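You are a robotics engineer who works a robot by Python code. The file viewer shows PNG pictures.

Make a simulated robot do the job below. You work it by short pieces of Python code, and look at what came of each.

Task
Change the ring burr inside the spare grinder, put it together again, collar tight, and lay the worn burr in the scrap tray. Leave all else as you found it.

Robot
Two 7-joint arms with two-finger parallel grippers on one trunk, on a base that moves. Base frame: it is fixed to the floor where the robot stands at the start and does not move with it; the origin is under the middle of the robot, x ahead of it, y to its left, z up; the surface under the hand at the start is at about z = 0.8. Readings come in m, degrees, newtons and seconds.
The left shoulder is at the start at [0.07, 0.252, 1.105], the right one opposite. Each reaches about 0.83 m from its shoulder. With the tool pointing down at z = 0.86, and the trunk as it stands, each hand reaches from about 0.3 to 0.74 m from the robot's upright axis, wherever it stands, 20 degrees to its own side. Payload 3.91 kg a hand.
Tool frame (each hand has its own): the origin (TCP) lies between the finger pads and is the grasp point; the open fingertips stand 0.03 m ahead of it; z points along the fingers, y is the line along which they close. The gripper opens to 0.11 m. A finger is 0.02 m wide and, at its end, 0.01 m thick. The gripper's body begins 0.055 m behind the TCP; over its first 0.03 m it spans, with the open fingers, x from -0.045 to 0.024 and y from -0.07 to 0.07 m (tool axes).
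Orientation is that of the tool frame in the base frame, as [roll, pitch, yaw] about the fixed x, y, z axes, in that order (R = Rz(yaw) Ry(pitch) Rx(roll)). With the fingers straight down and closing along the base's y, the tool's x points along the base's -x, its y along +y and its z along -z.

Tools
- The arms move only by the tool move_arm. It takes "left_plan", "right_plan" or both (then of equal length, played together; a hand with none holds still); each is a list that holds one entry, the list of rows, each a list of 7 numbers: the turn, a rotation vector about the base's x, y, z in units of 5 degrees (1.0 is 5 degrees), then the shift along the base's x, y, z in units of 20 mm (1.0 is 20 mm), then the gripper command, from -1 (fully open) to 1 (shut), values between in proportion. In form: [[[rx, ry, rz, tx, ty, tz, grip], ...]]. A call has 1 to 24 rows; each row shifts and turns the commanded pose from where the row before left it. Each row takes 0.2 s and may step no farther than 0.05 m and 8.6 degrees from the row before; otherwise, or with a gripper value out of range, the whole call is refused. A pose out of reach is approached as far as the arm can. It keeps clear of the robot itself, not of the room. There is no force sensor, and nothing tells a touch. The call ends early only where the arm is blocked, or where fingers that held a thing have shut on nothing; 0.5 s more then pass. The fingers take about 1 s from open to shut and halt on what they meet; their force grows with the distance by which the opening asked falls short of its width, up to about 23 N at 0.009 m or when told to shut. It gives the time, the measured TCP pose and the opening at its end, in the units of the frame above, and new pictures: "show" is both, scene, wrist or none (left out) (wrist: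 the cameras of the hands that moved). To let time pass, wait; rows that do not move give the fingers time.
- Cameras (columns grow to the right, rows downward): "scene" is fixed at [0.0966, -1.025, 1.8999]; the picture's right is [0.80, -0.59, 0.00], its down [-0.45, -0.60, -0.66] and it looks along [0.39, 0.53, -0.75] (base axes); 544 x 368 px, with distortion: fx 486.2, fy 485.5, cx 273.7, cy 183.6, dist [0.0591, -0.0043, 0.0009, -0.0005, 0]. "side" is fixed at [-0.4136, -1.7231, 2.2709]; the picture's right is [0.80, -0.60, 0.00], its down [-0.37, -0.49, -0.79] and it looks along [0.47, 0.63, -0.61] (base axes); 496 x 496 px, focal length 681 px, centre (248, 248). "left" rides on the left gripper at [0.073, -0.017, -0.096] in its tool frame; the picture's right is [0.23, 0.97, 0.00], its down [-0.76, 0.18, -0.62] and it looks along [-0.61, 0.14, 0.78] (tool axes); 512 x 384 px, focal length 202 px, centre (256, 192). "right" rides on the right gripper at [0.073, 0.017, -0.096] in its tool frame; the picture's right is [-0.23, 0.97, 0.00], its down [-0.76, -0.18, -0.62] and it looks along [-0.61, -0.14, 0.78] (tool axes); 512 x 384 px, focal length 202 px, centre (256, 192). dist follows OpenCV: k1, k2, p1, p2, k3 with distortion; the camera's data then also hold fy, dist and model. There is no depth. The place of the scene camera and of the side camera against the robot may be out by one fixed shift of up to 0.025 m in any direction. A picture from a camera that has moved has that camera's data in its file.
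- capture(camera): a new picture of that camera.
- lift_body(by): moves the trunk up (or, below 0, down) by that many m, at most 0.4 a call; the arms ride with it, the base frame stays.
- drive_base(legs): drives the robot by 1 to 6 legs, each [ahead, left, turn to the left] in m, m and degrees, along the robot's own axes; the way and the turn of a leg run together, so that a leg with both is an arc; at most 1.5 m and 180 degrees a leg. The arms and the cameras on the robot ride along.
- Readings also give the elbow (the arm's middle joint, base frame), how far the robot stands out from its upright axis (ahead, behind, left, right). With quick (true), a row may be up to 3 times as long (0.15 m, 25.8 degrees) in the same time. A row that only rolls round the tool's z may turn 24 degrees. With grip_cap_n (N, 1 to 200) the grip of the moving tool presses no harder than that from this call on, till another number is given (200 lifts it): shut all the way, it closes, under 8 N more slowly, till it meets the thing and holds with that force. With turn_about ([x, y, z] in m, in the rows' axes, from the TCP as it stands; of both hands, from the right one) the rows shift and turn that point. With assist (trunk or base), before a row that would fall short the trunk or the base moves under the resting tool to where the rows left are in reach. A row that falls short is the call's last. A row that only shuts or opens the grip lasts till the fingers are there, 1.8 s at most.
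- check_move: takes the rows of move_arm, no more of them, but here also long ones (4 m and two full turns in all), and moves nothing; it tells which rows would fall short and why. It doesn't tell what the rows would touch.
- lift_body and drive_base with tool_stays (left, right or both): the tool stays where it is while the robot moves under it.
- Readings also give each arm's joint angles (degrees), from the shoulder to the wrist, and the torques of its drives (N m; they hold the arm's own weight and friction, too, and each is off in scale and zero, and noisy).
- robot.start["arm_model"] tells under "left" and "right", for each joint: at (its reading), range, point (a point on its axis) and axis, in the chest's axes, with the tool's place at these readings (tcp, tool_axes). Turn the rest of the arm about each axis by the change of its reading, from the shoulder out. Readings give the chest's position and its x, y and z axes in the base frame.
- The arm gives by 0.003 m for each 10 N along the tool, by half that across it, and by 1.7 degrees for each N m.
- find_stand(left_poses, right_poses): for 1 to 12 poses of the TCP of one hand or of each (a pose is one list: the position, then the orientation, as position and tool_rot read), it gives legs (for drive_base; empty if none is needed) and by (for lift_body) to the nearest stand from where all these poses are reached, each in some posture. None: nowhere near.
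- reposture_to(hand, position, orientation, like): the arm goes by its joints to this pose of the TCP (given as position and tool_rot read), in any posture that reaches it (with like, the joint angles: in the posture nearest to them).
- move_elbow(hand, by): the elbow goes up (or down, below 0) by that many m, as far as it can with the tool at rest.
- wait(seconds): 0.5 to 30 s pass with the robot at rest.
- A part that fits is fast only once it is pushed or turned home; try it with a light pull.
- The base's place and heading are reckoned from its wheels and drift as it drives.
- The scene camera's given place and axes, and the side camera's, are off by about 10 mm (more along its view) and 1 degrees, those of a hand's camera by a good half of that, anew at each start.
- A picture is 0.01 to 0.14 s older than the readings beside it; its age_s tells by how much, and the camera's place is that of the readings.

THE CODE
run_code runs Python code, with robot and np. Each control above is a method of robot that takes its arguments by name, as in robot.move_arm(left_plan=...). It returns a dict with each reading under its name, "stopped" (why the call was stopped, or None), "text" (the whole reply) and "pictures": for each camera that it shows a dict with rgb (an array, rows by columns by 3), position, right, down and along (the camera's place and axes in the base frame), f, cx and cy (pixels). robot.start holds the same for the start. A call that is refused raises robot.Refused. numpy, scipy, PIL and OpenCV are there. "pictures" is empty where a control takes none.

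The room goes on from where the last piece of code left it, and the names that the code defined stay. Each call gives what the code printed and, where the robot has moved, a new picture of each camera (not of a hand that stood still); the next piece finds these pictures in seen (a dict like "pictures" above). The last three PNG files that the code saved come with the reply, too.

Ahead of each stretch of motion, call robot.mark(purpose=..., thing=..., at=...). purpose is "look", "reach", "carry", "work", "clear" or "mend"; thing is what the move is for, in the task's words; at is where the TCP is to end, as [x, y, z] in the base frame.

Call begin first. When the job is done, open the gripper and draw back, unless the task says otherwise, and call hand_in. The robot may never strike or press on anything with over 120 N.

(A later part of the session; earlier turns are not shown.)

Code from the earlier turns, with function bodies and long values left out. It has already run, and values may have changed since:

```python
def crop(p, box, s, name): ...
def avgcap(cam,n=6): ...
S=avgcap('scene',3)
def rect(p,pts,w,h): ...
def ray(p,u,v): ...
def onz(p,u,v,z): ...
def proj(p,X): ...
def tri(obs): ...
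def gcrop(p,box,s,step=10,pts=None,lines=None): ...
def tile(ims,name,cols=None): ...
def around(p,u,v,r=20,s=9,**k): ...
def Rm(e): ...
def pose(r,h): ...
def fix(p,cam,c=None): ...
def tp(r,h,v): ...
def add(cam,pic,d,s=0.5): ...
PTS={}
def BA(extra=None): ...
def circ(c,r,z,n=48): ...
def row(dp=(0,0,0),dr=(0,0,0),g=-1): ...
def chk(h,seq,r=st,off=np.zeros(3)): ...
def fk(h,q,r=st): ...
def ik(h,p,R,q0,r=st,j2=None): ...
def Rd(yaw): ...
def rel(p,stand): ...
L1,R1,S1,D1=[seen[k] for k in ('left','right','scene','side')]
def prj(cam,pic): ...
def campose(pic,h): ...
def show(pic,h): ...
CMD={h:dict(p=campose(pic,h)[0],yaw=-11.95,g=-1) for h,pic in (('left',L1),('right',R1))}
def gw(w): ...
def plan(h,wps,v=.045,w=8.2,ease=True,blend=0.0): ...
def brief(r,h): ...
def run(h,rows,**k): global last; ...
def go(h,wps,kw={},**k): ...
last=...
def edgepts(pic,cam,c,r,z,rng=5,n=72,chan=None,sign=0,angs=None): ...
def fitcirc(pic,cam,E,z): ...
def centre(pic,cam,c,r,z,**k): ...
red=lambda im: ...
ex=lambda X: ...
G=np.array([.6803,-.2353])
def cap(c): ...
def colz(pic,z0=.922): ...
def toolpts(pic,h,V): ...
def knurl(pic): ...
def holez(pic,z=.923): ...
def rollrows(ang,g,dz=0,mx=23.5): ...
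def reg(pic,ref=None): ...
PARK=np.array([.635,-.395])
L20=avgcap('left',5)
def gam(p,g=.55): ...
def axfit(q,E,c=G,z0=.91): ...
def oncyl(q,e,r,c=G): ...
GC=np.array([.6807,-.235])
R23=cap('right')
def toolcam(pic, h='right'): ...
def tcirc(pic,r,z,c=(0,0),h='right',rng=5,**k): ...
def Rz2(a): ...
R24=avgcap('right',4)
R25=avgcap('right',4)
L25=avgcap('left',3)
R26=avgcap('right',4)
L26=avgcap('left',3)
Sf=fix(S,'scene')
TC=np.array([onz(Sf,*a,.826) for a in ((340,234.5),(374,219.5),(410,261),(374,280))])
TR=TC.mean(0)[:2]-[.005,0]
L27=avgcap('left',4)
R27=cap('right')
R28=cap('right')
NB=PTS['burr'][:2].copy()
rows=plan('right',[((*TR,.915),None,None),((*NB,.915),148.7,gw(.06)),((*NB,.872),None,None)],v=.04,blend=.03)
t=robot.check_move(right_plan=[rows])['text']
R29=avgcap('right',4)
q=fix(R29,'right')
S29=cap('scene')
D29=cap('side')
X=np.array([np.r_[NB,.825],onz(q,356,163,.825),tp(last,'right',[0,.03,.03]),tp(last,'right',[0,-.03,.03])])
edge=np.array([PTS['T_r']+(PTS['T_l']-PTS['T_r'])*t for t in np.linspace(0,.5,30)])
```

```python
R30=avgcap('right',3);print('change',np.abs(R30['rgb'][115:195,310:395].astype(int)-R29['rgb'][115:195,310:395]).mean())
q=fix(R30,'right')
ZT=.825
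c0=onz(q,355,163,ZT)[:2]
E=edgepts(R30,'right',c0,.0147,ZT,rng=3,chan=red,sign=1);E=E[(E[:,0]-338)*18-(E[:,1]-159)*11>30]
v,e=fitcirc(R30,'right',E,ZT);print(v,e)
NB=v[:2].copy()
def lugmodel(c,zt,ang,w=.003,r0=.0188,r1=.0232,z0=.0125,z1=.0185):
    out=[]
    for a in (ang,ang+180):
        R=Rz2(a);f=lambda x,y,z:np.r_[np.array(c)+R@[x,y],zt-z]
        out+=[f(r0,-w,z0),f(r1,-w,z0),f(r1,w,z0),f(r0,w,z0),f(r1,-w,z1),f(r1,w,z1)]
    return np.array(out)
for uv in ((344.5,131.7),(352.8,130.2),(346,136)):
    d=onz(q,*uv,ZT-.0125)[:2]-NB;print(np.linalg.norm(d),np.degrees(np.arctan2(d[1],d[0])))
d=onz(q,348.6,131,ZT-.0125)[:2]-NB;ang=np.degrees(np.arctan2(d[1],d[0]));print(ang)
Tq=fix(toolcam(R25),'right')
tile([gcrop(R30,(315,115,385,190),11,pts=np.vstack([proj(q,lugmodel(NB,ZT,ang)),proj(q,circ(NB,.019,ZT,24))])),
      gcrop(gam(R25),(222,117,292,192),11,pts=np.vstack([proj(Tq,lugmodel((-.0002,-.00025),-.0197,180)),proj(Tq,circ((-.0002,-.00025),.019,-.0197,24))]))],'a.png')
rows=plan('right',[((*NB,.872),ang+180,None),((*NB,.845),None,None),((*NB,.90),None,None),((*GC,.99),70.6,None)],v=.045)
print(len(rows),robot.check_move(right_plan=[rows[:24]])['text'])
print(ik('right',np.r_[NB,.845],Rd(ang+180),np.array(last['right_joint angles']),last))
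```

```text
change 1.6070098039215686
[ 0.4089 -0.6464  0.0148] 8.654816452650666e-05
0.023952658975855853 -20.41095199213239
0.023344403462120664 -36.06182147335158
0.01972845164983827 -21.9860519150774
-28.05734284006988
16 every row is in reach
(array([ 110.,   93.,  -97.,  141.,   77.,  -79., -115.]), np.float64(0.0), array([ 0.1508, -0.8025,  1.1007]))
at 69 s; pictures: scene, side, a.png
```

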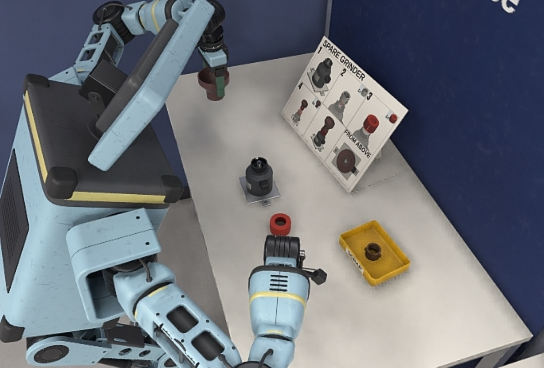

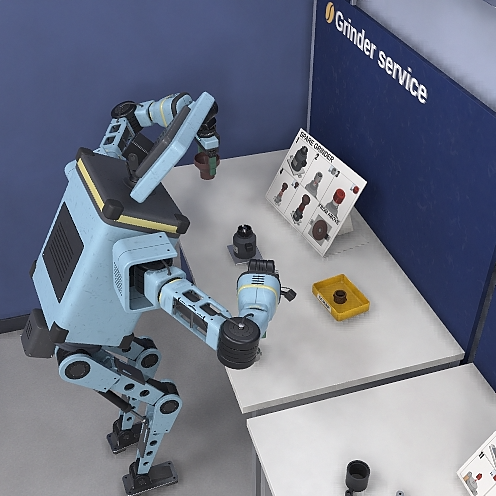

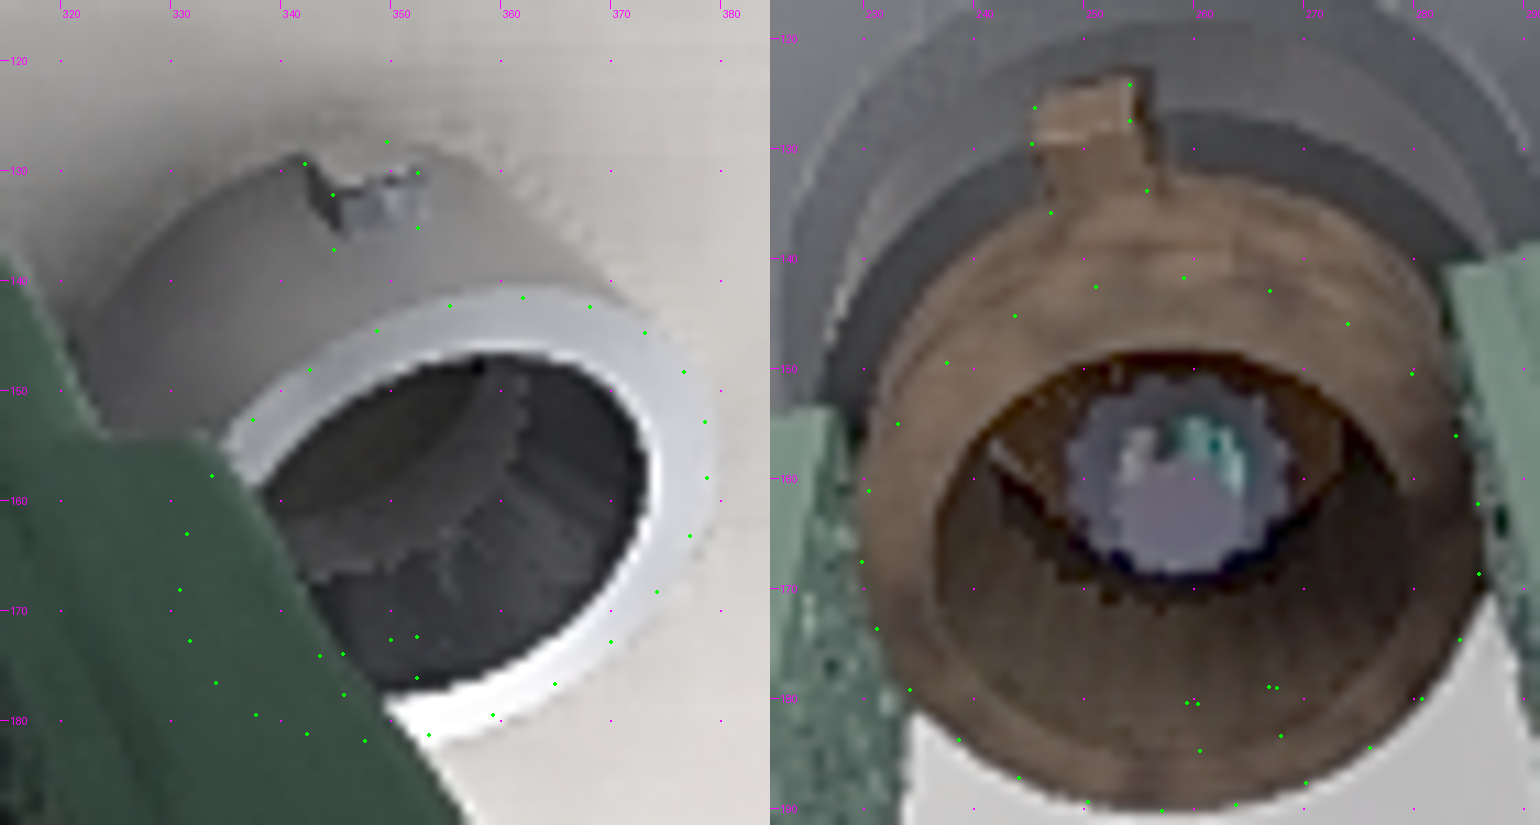

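```python
robot.mark(purpose='reach',thing='new ring burr',at=[*NB,.845])
go('right',[((*NB,.869),152,None)],v=.025)
R31=avgcap('right',4);show(R31,'right')
zt=.825-.869
v=tcirc(R31,.0147,zt,rng=4,chan=red,sign=1);print(1000*v)
Tq=fix(toolcam(R31),'right')
tile([gcrop(R31,(222,105,295,185),11,pts=np.vstack([proj(Tq,lugmodel(v[:2],zt,180)),proj(Tq,circ(v[:2],.019,zt,24))]))],'a.png')
```

```text
t 70.8 stop None right [0.4092, -0.6463, 0.8689] [-179.9, -0.1, -28.2] open 0.0589 q [110.9, 94.1, -93.0, 141.7, 81.3, -82.4, -115.6] tau [4.75, 1.66, 6.31, 0.72, -0.15, 0.02, 0.02]
right from cam [ 0.4079 -0.6462  0.8685] [  0.0722   0.1548 151.9091]
[ 1.0443  0.0046 17.189   0.4575]
at 71 s; pictures: scene, right, side, a.png
```

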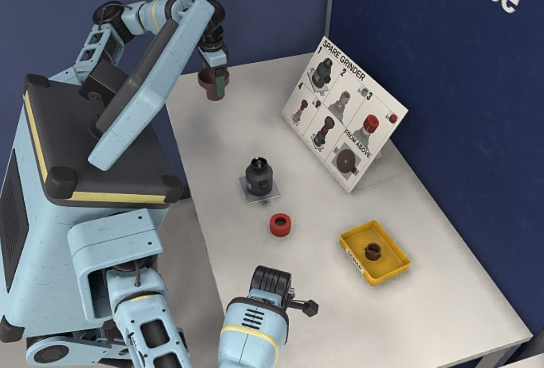

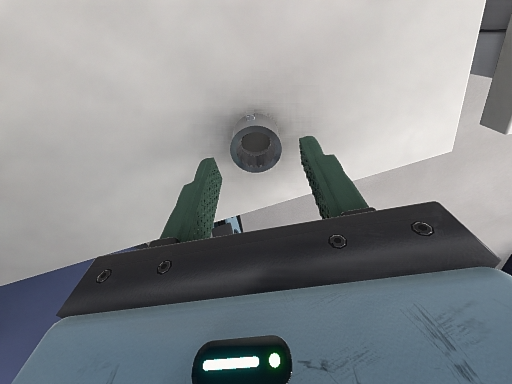

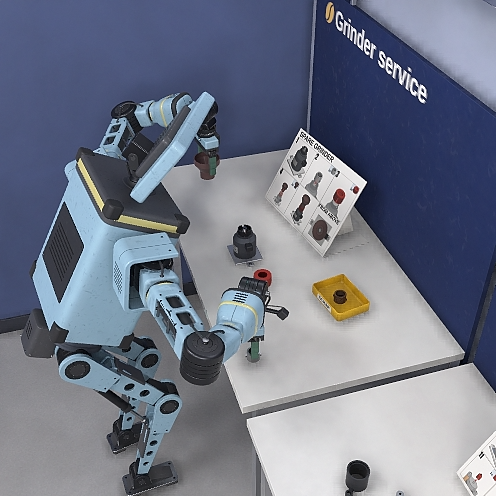

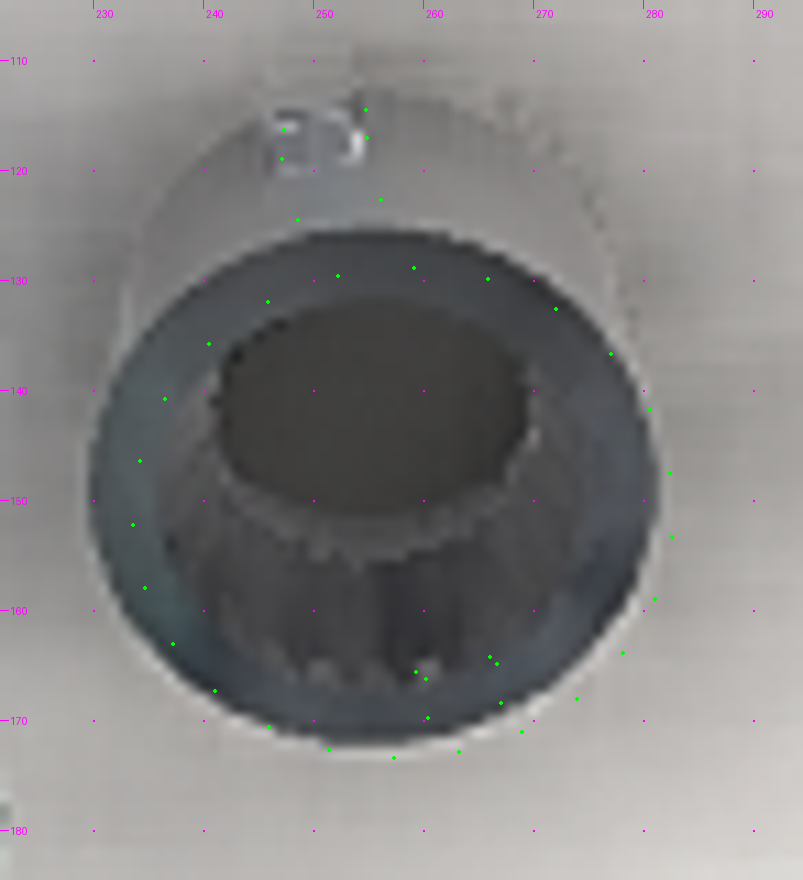

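```python
v=tcirc(R31,.0195,zt,c=(-.001,-.0015),rng=3,chan=red,sign=1);print(1000*v)
v0=tcirc(R26,.0195,-.0197,c=(0,0),rng=2,chan=red,sign=1,angs=np.arange(-50,70,4));print('old',1000*v0)
tile([gcrop(R31,(222,105,295,185),11,pts=np.vstack([proj(Tq,lugmodel(v[:2],zt,180)),proj(Tq,circ(v[:2],v[2],zt,24))])),gcrop(gam(R23),(222,105,295,185),11)],'a.png')
```

```text
[-1.3001 -1.6561 19.7522  0.0768]
old [-0.4016 -0.2873 19.5298  0.0662]
at 71 s; pictures: a.png
```

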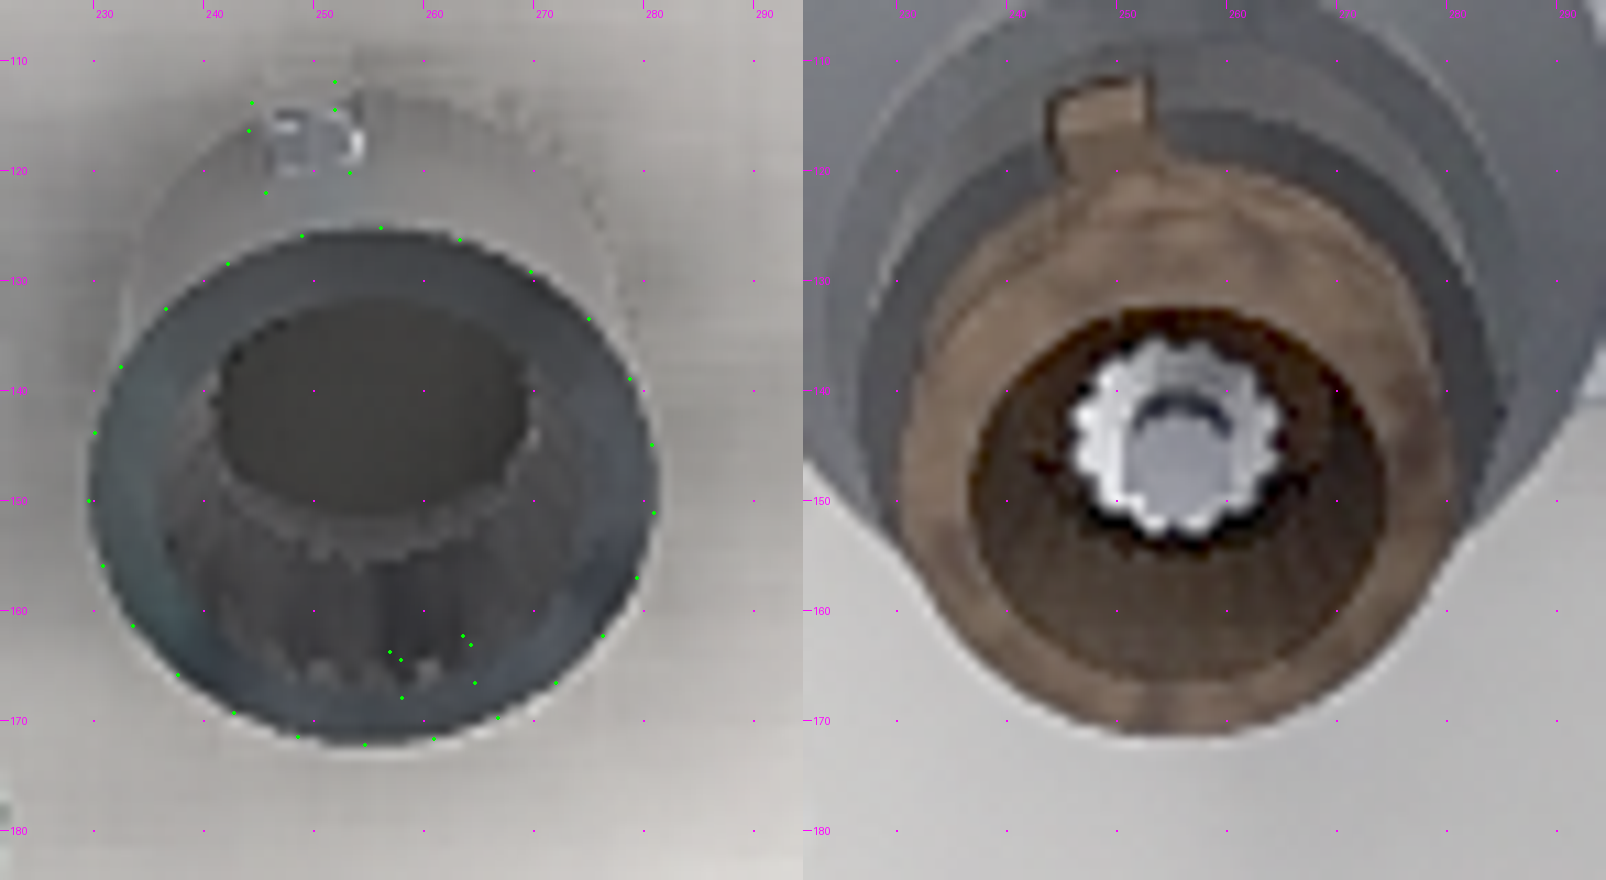

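```python
go('right',[((NB[0]+.0011,NB[1]+.0004,.8453),149.8,gw(.054))],v=.012)
R32=avgcap('right',4);show(R32,'right')
v=tcirc(R32,.0195,-.0197,c=(0,0),rng=3,chan=red,sign=1);print(1000*v)
tile([gcrop(R32,(222,115,295,195),11),gcrop(gam(R26),(222,115,295,195),11)],'a.png')
```

```text
t 71.8 stop None right [0.4105, -0.6467, 0.8459] [179.8, 0.0, -30.2] open 0.0529 q [107.7, 92.7, -95.2, 140.5, 77.2, -79.0, -112.8] tau [5.08, 2.63, 6.37, 0.97, -0.06, 0.02, 0.03]
right from cam [ 0.4094 -0.647   0.8452] [  0.0427   0.0426 149.7852]
[-0.1892 -0.9543 19.737   0.0734]
at 72 s; pictures: scene, right, side, a.png
```

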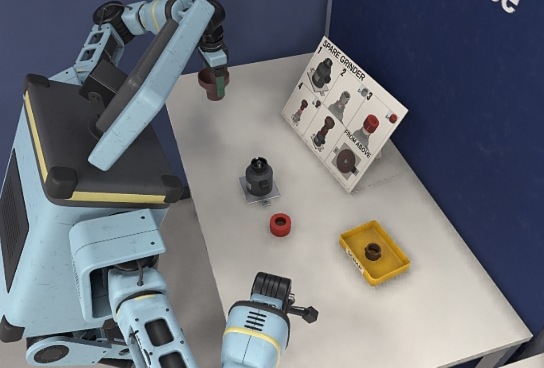

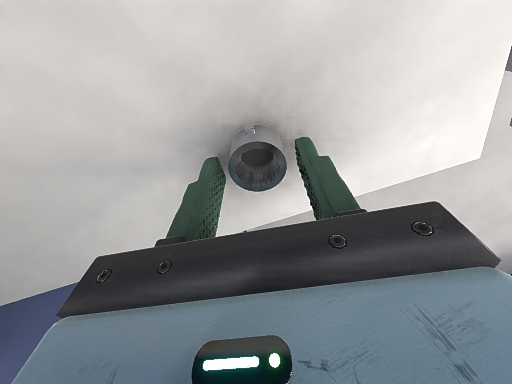

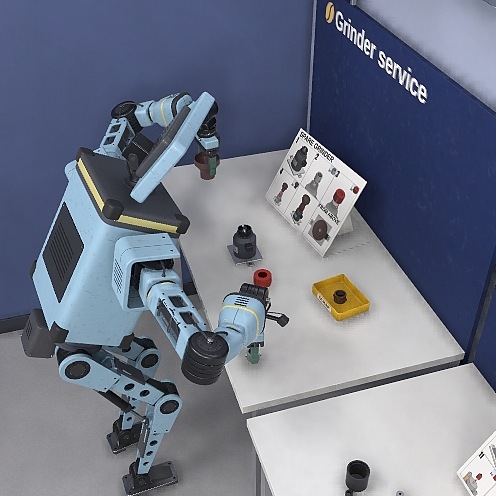

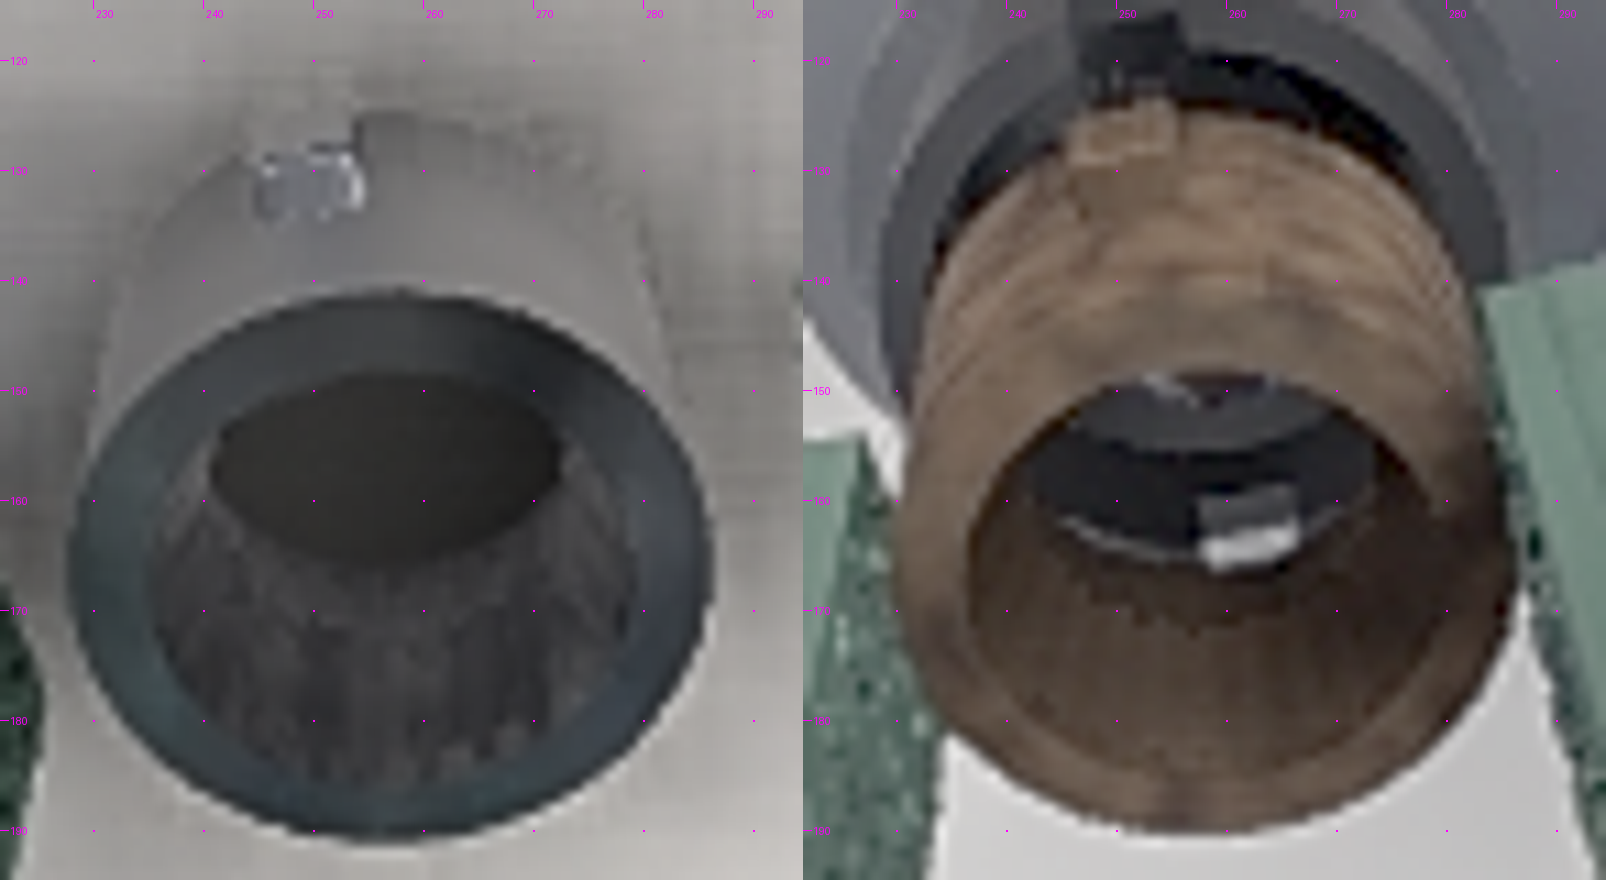

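```python
r=run('right',[row(g=1)]);assert .035<r['right_opening']<.041
R33=avgcap('right',3)
rows=plan('right',[((*CMD['right']['p'][:2],.90),None,None),((.63,-.31,.995),78,None),((.6811,-.2351,.995),70.6,None),((.6811,-.2351,.962),None,None)],v=.035,blend=.03)
t=robot.check_move(right_plan=[rows])['text'];print(len(rows),t);assert 'every row' in t
robot.mark(purpose='carry',thing='new ring burr',at=[*G,.936])
run('right',rows)
R34=avgcap('right',4);L34=avgcap('left',4);show(R34,'right')
tile([gcrop(gam(p),(205,85,315,200),7) for p in (R34,R26)],'a.png')
tile([gcrop(gam(p),(0,40,110,135),7) for p in (L34,L26)],'b.png')
```

```text
t 72.4 stop None right [0.4104, -0.6467, 0.8458] [179.8, 0.0, -30.2] open 0.0379 q [107.7, 92.7, -95.2, 140.5, 77.2, -79.0, -112.8] tau [5.26, 2.14, 6.43, 1.09, -0.04, 0.0, -0.04]
18 every row is in reach
t 76.4 stop None right [0.6813, -0.2365, 0.9615] [179.8, 0.2, -109.3] open 0.0377 q [125.4, -0.5, -89.7, 79.4, 96.2, -91.2, -2.7] tau [17.5, 1.14, 8.42, -0.84, -0.03, -0.06, -0.03]
right from cam [ 0.6816 -0.2361  0.9619] [ 0.2853 -0.096  70.8024]
at 76 s; pictures: scene, right, side, a.png, b.png
```

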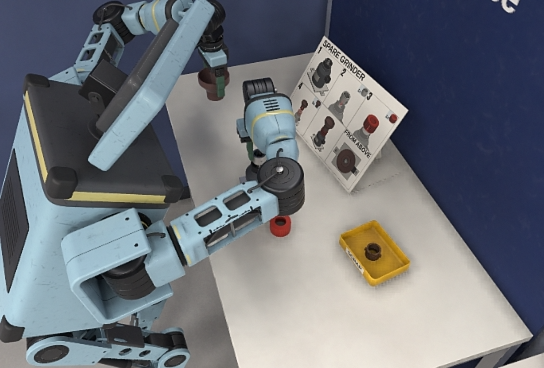

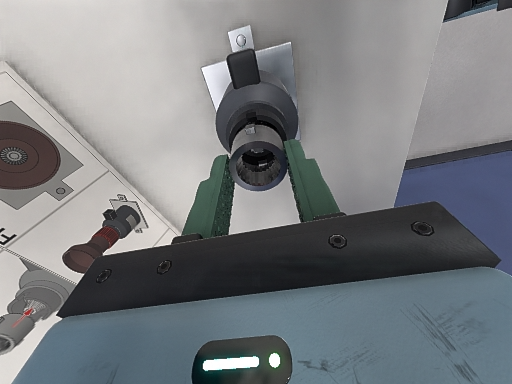

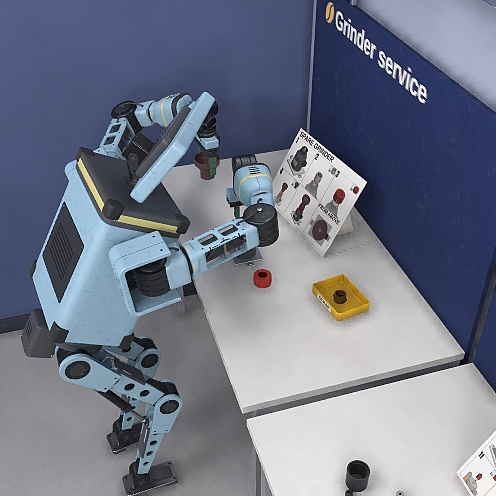

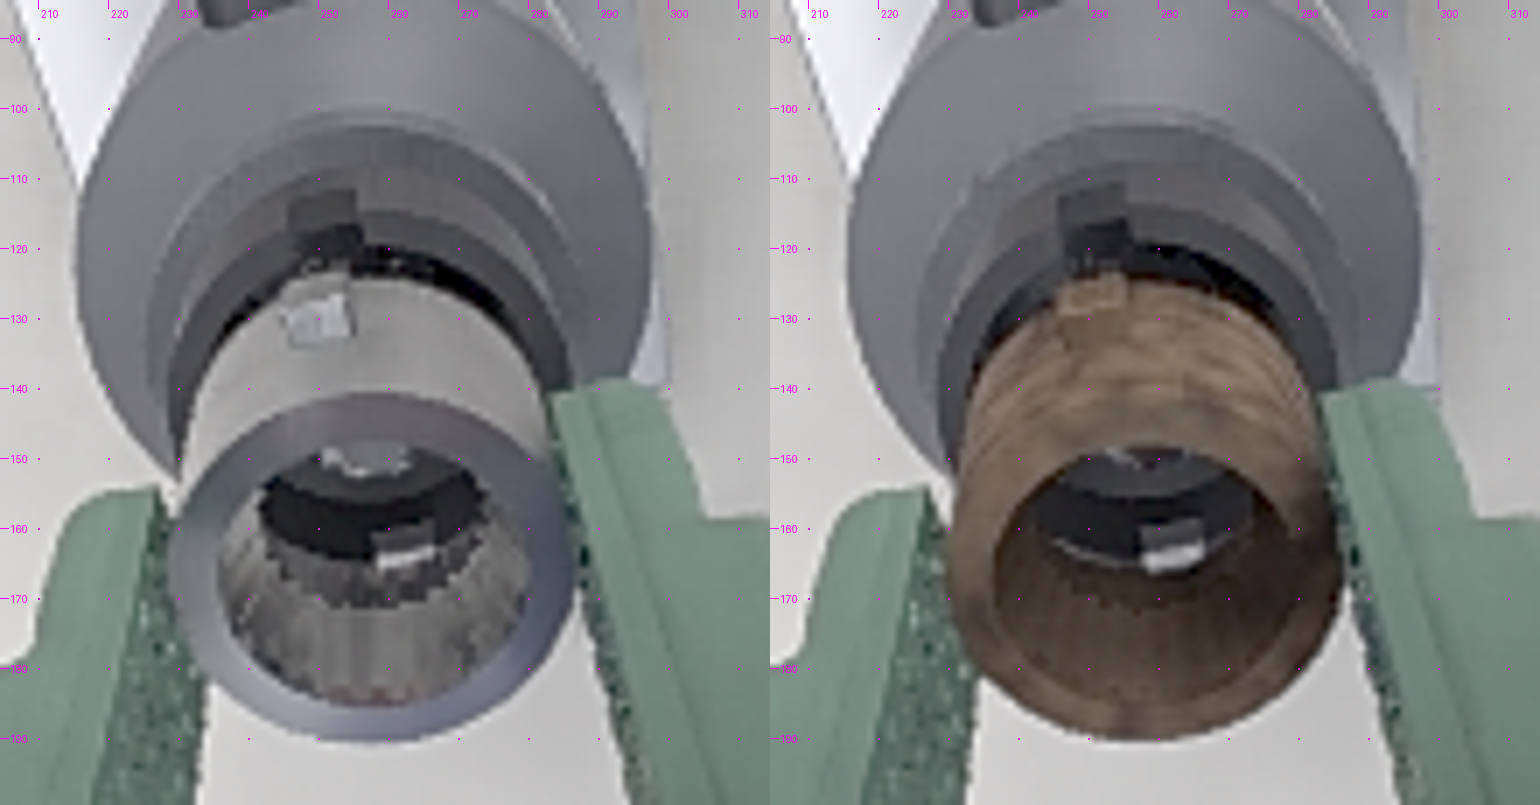

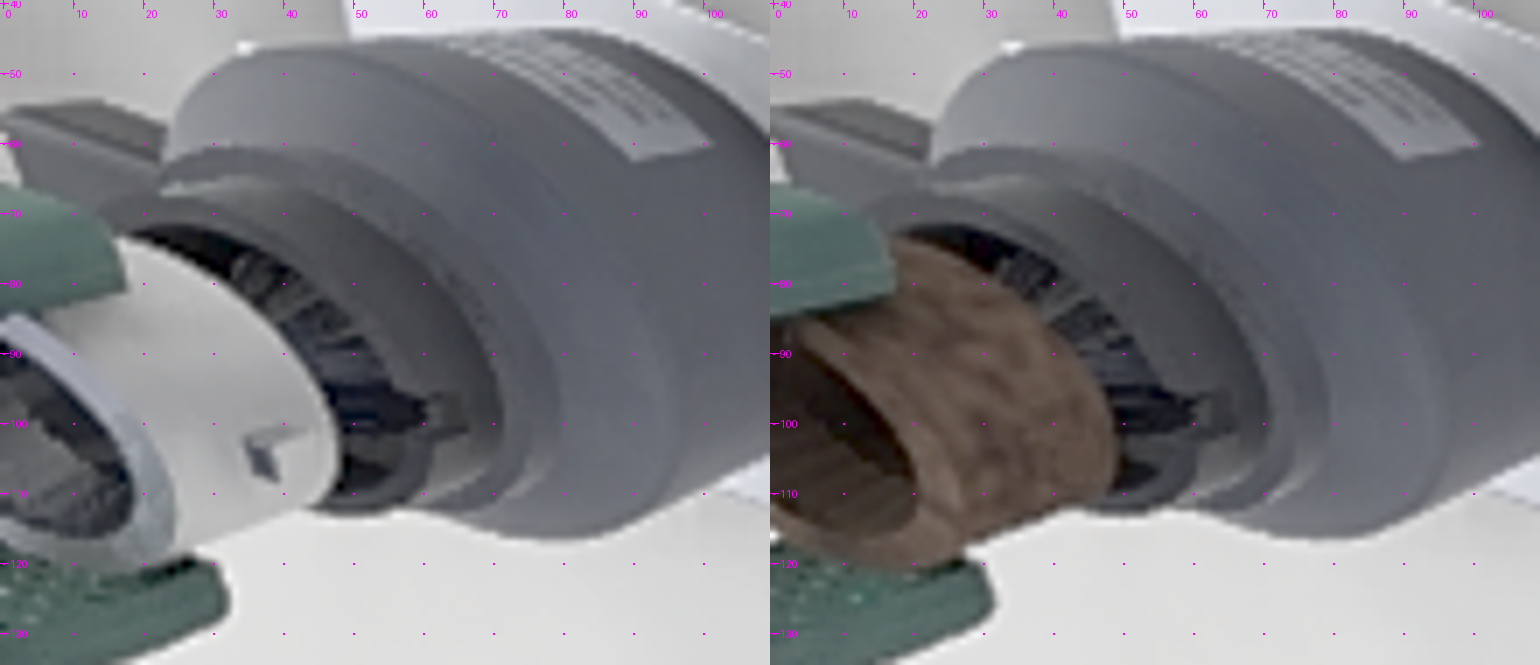

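```python
A_=np.r_[np.arange(100,150,3),np.arange(205,250,3)]
def neck(pic,ztcp):
    a=tcirc(pic,.0235,.904-ztcp,rng=2,chan=red,sign=1,angs=np.r_[np.arange(110,166,3),np.arange(196,240,3)])
    b=tcirc(pic,.040,.869-ztcp,rng=3,chan=red,sign=1,angs=np.r_[np.arange(50,115,3),np.arange(225,290,3)])
    return (1000*a).round(2),(1000*b).round(2)
for n,p,z in (('R24',R24,.9366),('R25',R25,.9366),('R23',R23,.9622),('R26',R26,.9622),('R34',R34,.9618)): print(n,*neck(p,z))
print('new in hand',1000*tcirc(R34,.0195,-.0197,rng=2,chan=red,sign=1,angs=np.arange(-50,70,4)),1000*tcirc(R34,.0195,-.0197,rng=2,chan=red,sign=1,angs=np.r_[np.arange(-50,70,4),np.arange(120,240,4)]))
print(oncyl(fix(reg(L34),'left'),(48.2,105),.019))
```

```text
R24 [ 0.49  0.75 23.94  0.05] [-0.76  0.99 39.35  0.15]
R25 [ 0.05  0.33 23.82  0.06] [-0.93  0.62 39.46  0.1 ]
R23 [-0.58 -1.64 23.66  0.05] [-1.35 -1.39 39.43  0.11]
R26 [-0.65 -0.31 23.66  0.06] [-1.4  -0.02 39.3   0.15]
R34 [-0.16 -0.11 23.66  0.06] [-1.2  -0.16 39.37  0.11]
new in hand [-0.6861 -0.5189 19.959   0.086 ] [-0.3897 -0.4022 19.6947  0.0875]
shift [-0.0714  0.0314] 0.987
(np.float64(0.9161), np.float64(57.8))
at 76 s; pictures: none, as the robot has not moved
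```

```python
robot.mark(purpose='work',thing='new ring burr',at=[*G,.935])
for z in (.949,.9395):
    r=go('right',[((.6810,-.2350,z),69.4,None)],v=.007)
    if r['right_position'][2]>z+.002 or r['right_joint torques'][0]<15: print('caught');break
else:
    r=go('right',[((.6810,-.2350,.9345),69.4,None)],v=.003)
R35=avgcap('right',4);L35=avgcap('left',4);show(R35,'right')
tile([gcrop(gam(p),(205,85,315,200),7) for p in (R35,R25)],'a.png')
tile([gcrop(gam(p),(0,40,110,135),7) for p in (L35,L25)],'b.png')
```

```text
t 77.4 stop None right [0.6816, -0.2354, 0.949] [-180.0, 0.1, -110.5] open 0.0377 q [124.3, -0.5, -90.5, 79.8, 95.0, -90.2, -1.2] tau [17.77, 0.04, 8.46, -0.62, -0.14, -0.07, 0.06]
t 78.3 stop None right [0.6813, -0.2356, 0.9398] [-180.0, 0.1, -110.5] open 0.0377 q [123.4, -0.5, -91.0, 79.9, 94.2, -89.6, -1.1] tau [17.26, 0.72, 8.39, -0.61, -0.11, -0.02, 0.03]
t 78.9 stop None right [0.6808, -0.2353, 0.9364] [-180.0, 0.1, -110.5] open 0.0377 q [123.0, -0.5, -91.2, 79.9, 93.9, -89.3, -1.1] tau [16.45, -0.21, 7.78, -0.73, -0.03, -0.01, -0.07]
right from cam [ 0.6824 -0.2358  0.9356] [ 0.0374 -0.0708 69.4554]
at 79 s; pictures: scene, right, side, a.png, b.png
```

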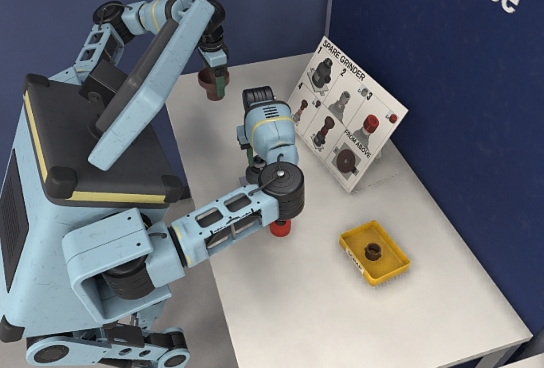

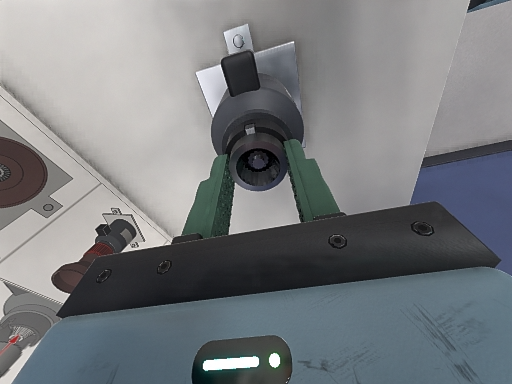

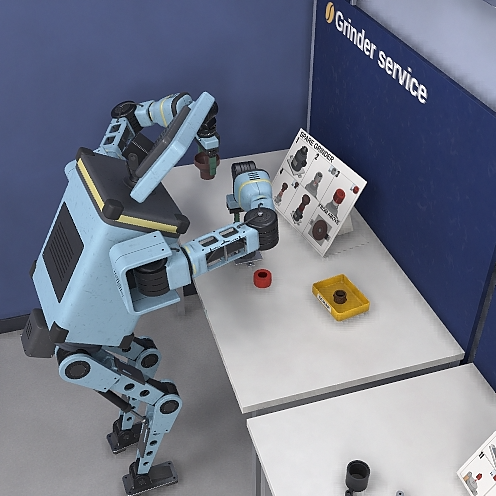

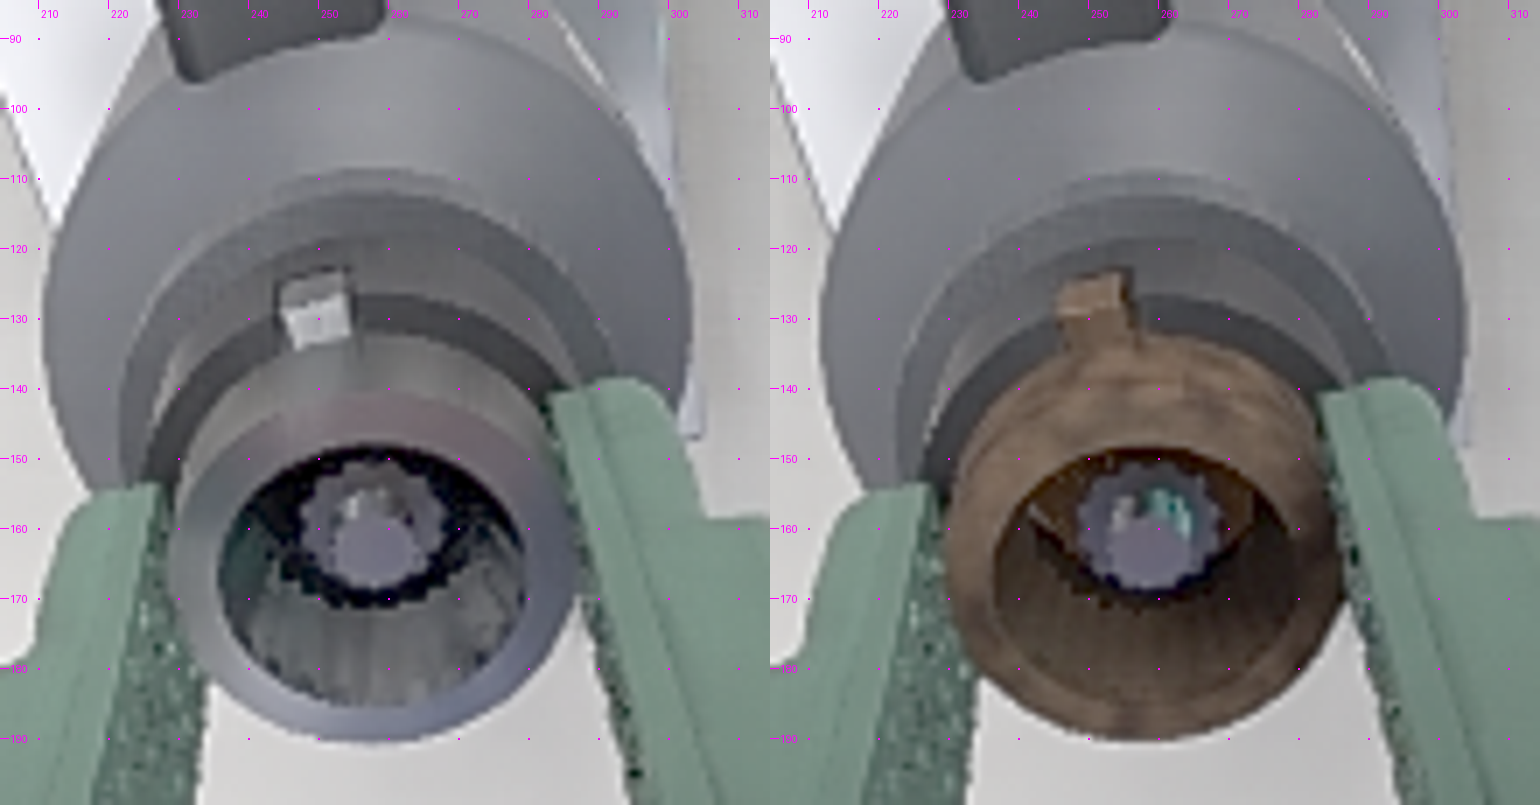

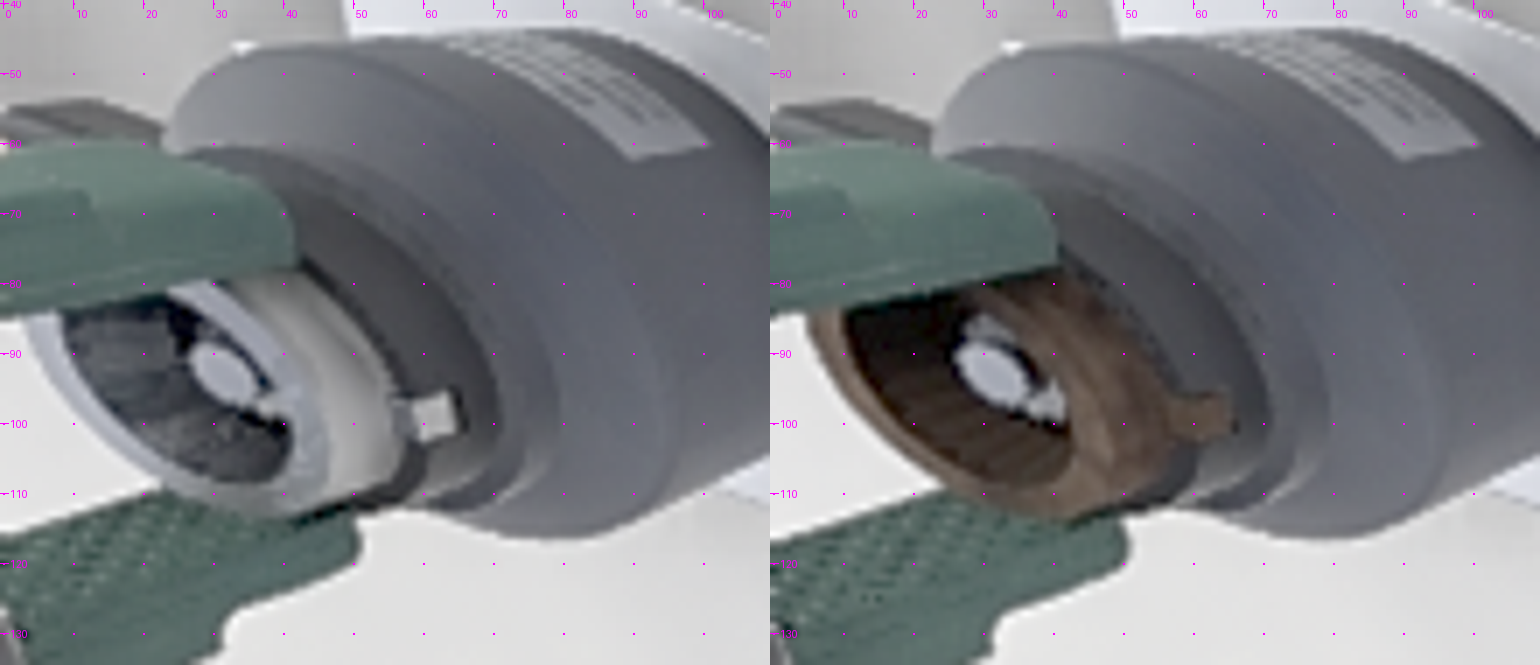

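```python
r=run('right',[row((0,0,-.0015),g=1)]*2)
R36=avgcap('right',4);L36=avgcap('left',4);show(R36,'right')
tile([gcrop(gam(p),(215,105,300,200),6) for p in (R35,R36,R25)],'a.png')
tile([gcrop(gam(p),(0,55,80,125),7) for p in (L35,L36,L25)],'b.png')
```

```text
t 79.5 stop None right [0.6808, -0.2353, 0.9364] [-180.0, 0.1, -110.5] open 0.0377 q [123.0, -0.6, -91.2, 79.7, 93.8, -89.4, -1.2] tau [13.5, -0.44, 5.47, -0.8, -0.15, 0.1, 0.02]
right from cam [ 0.6824 -0.2358  0.9356] [ 0.0379 -0.0512 69.4555]
at 80 s; pictures: scene, side, a.png, b.png
```

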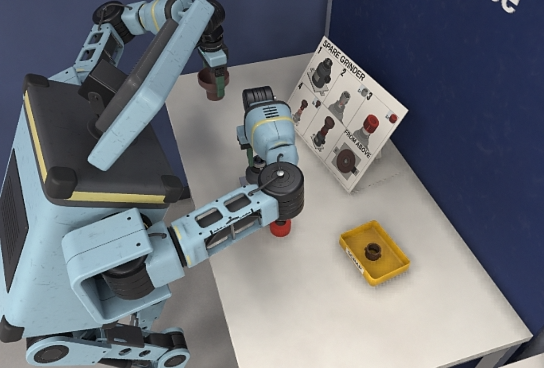

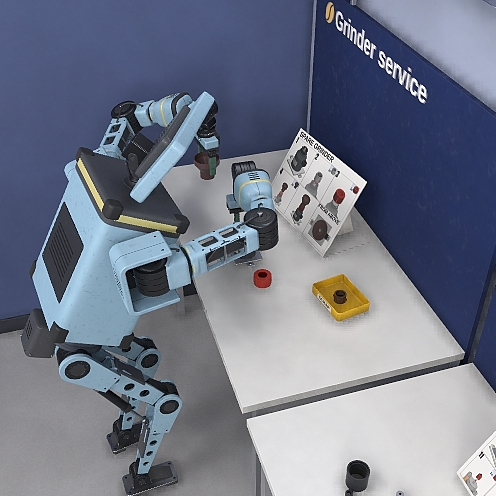

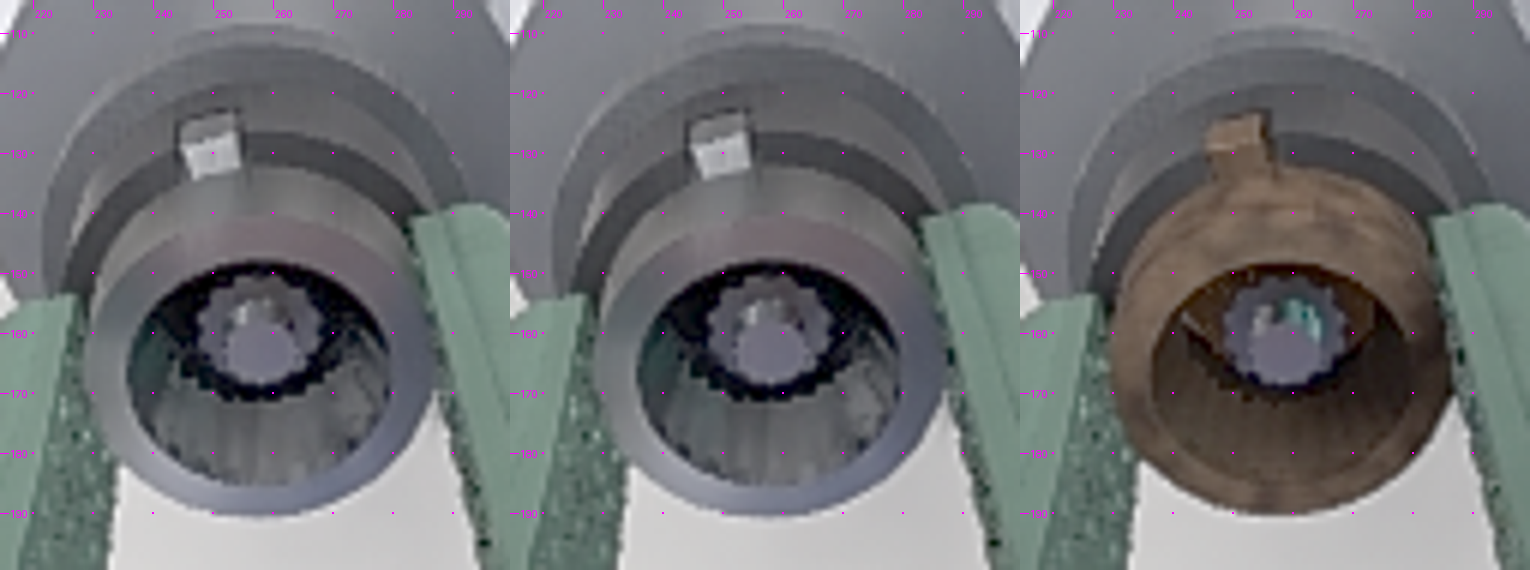

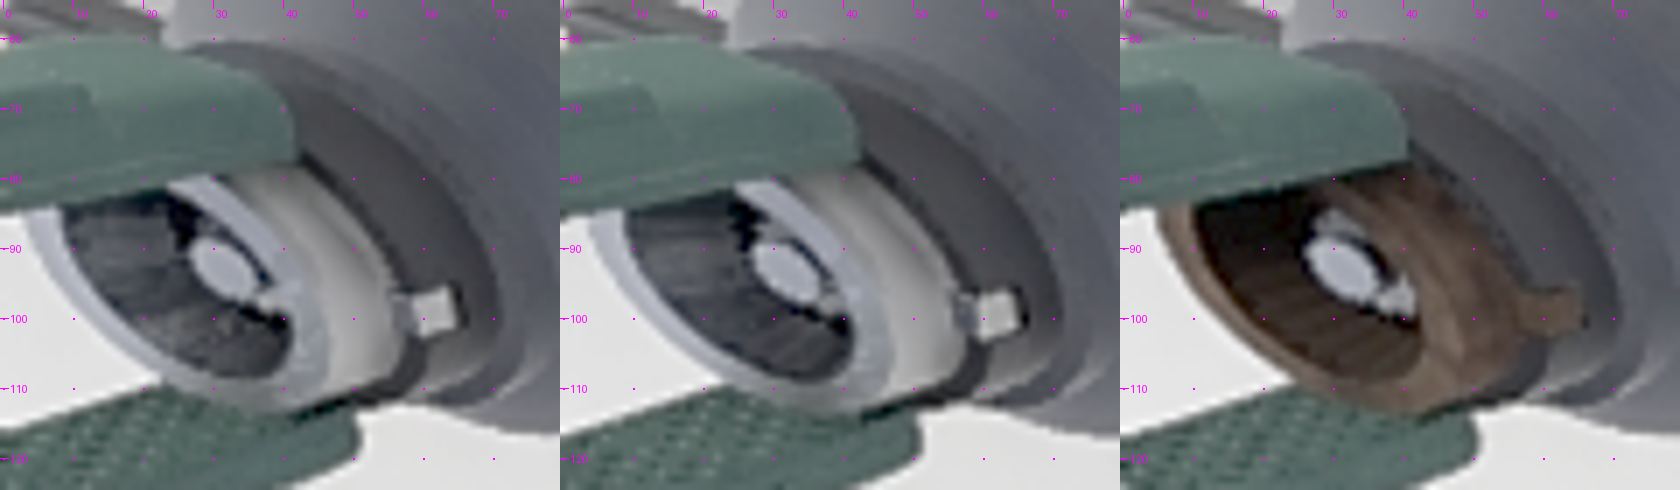

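```python
robot.mark(purpose='clear',thing='new ring burr',at=[*G,.98])
run('right',[row((0,0,.004),g=1),row(g=gw(.058))])
R37=avgcap('right',3)
PK=np.array([.6355,-.3958])
rows=plan('right',[((.681,-.235,.985),None,gw(.07)),((.645,-.36,.98),115,gw(.082)),((*PK,.93),140,None),((*PK,.875),150,None)],v=.035,blend=.02)
t=robot.check_move(right_plan=[rows])['text'];print(len(rows),t);assert 'every row' in t
robot.mark(purpose='reach',thing='collar',at=[*PK,.833])
run('right',rows)
R38=avgcap('right',3);L38=avgcap('left',4);show(R38,'right')
print(1000*tcirc(R38,.0157,.831-.875,chan=red,sign=1))
tile([gcrop(gam(p),(0,55,80,125),9) for p in (L38,L20)],'b.png')
tile([gcrop(gam(p),(215,105,300,200),8) for p in (R37,R24)],'a.png')
for p in (L38,L20):
    Lq=reg(p);print(fitcirc(Lq,'left',edgepts(Lq,'left',G,.0146,.917,rng=2,chan=red,sign=1,angs=np.arange(-140,60,5)),.9165))
```

```text
t 80.2 stop None right [0.6803, -0.2345, 0.9361] [-180.0, 0.0, -110.5] open 0.0581 q [122.9, -0.6, -91.2, 80.0, 93.7, -89.3, -1.0] tau [17.03, 0.6, 8.06, -0.45, -0.09, 0.02, 0.04]
13 every row is in reach
t 83.2 stop None right [0.6354, -0.395, 0.8758] [179.9, 0.0, -29.9] open 0.081 q [115.9, 27.8, -92.8, 105.7, 85.8, -86.7, -84.0] tau [16.33, 0.26, 8.66, 0.24, -0.11, 0.06, -0.02]
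right from cam [ 0.635  -0.3953  0.8747] [  0.1577   0.0368 150.213 ]
[-0.9758 -1.1807 15.9483  0.1003]
shift [-0.1423 -0.2592] 0.921
(array([ 0.6799, -0.2352,  0.0145]), np.float64(0.00013664387387390346))
shift [-0.0745 -0.1357] 0.93
(array([ 0.6799, -0.2346,  0.0145]), np.float64(0.00011353590984166436))
at 83 s; pictures: scene, right, side, b.png, a.png
```

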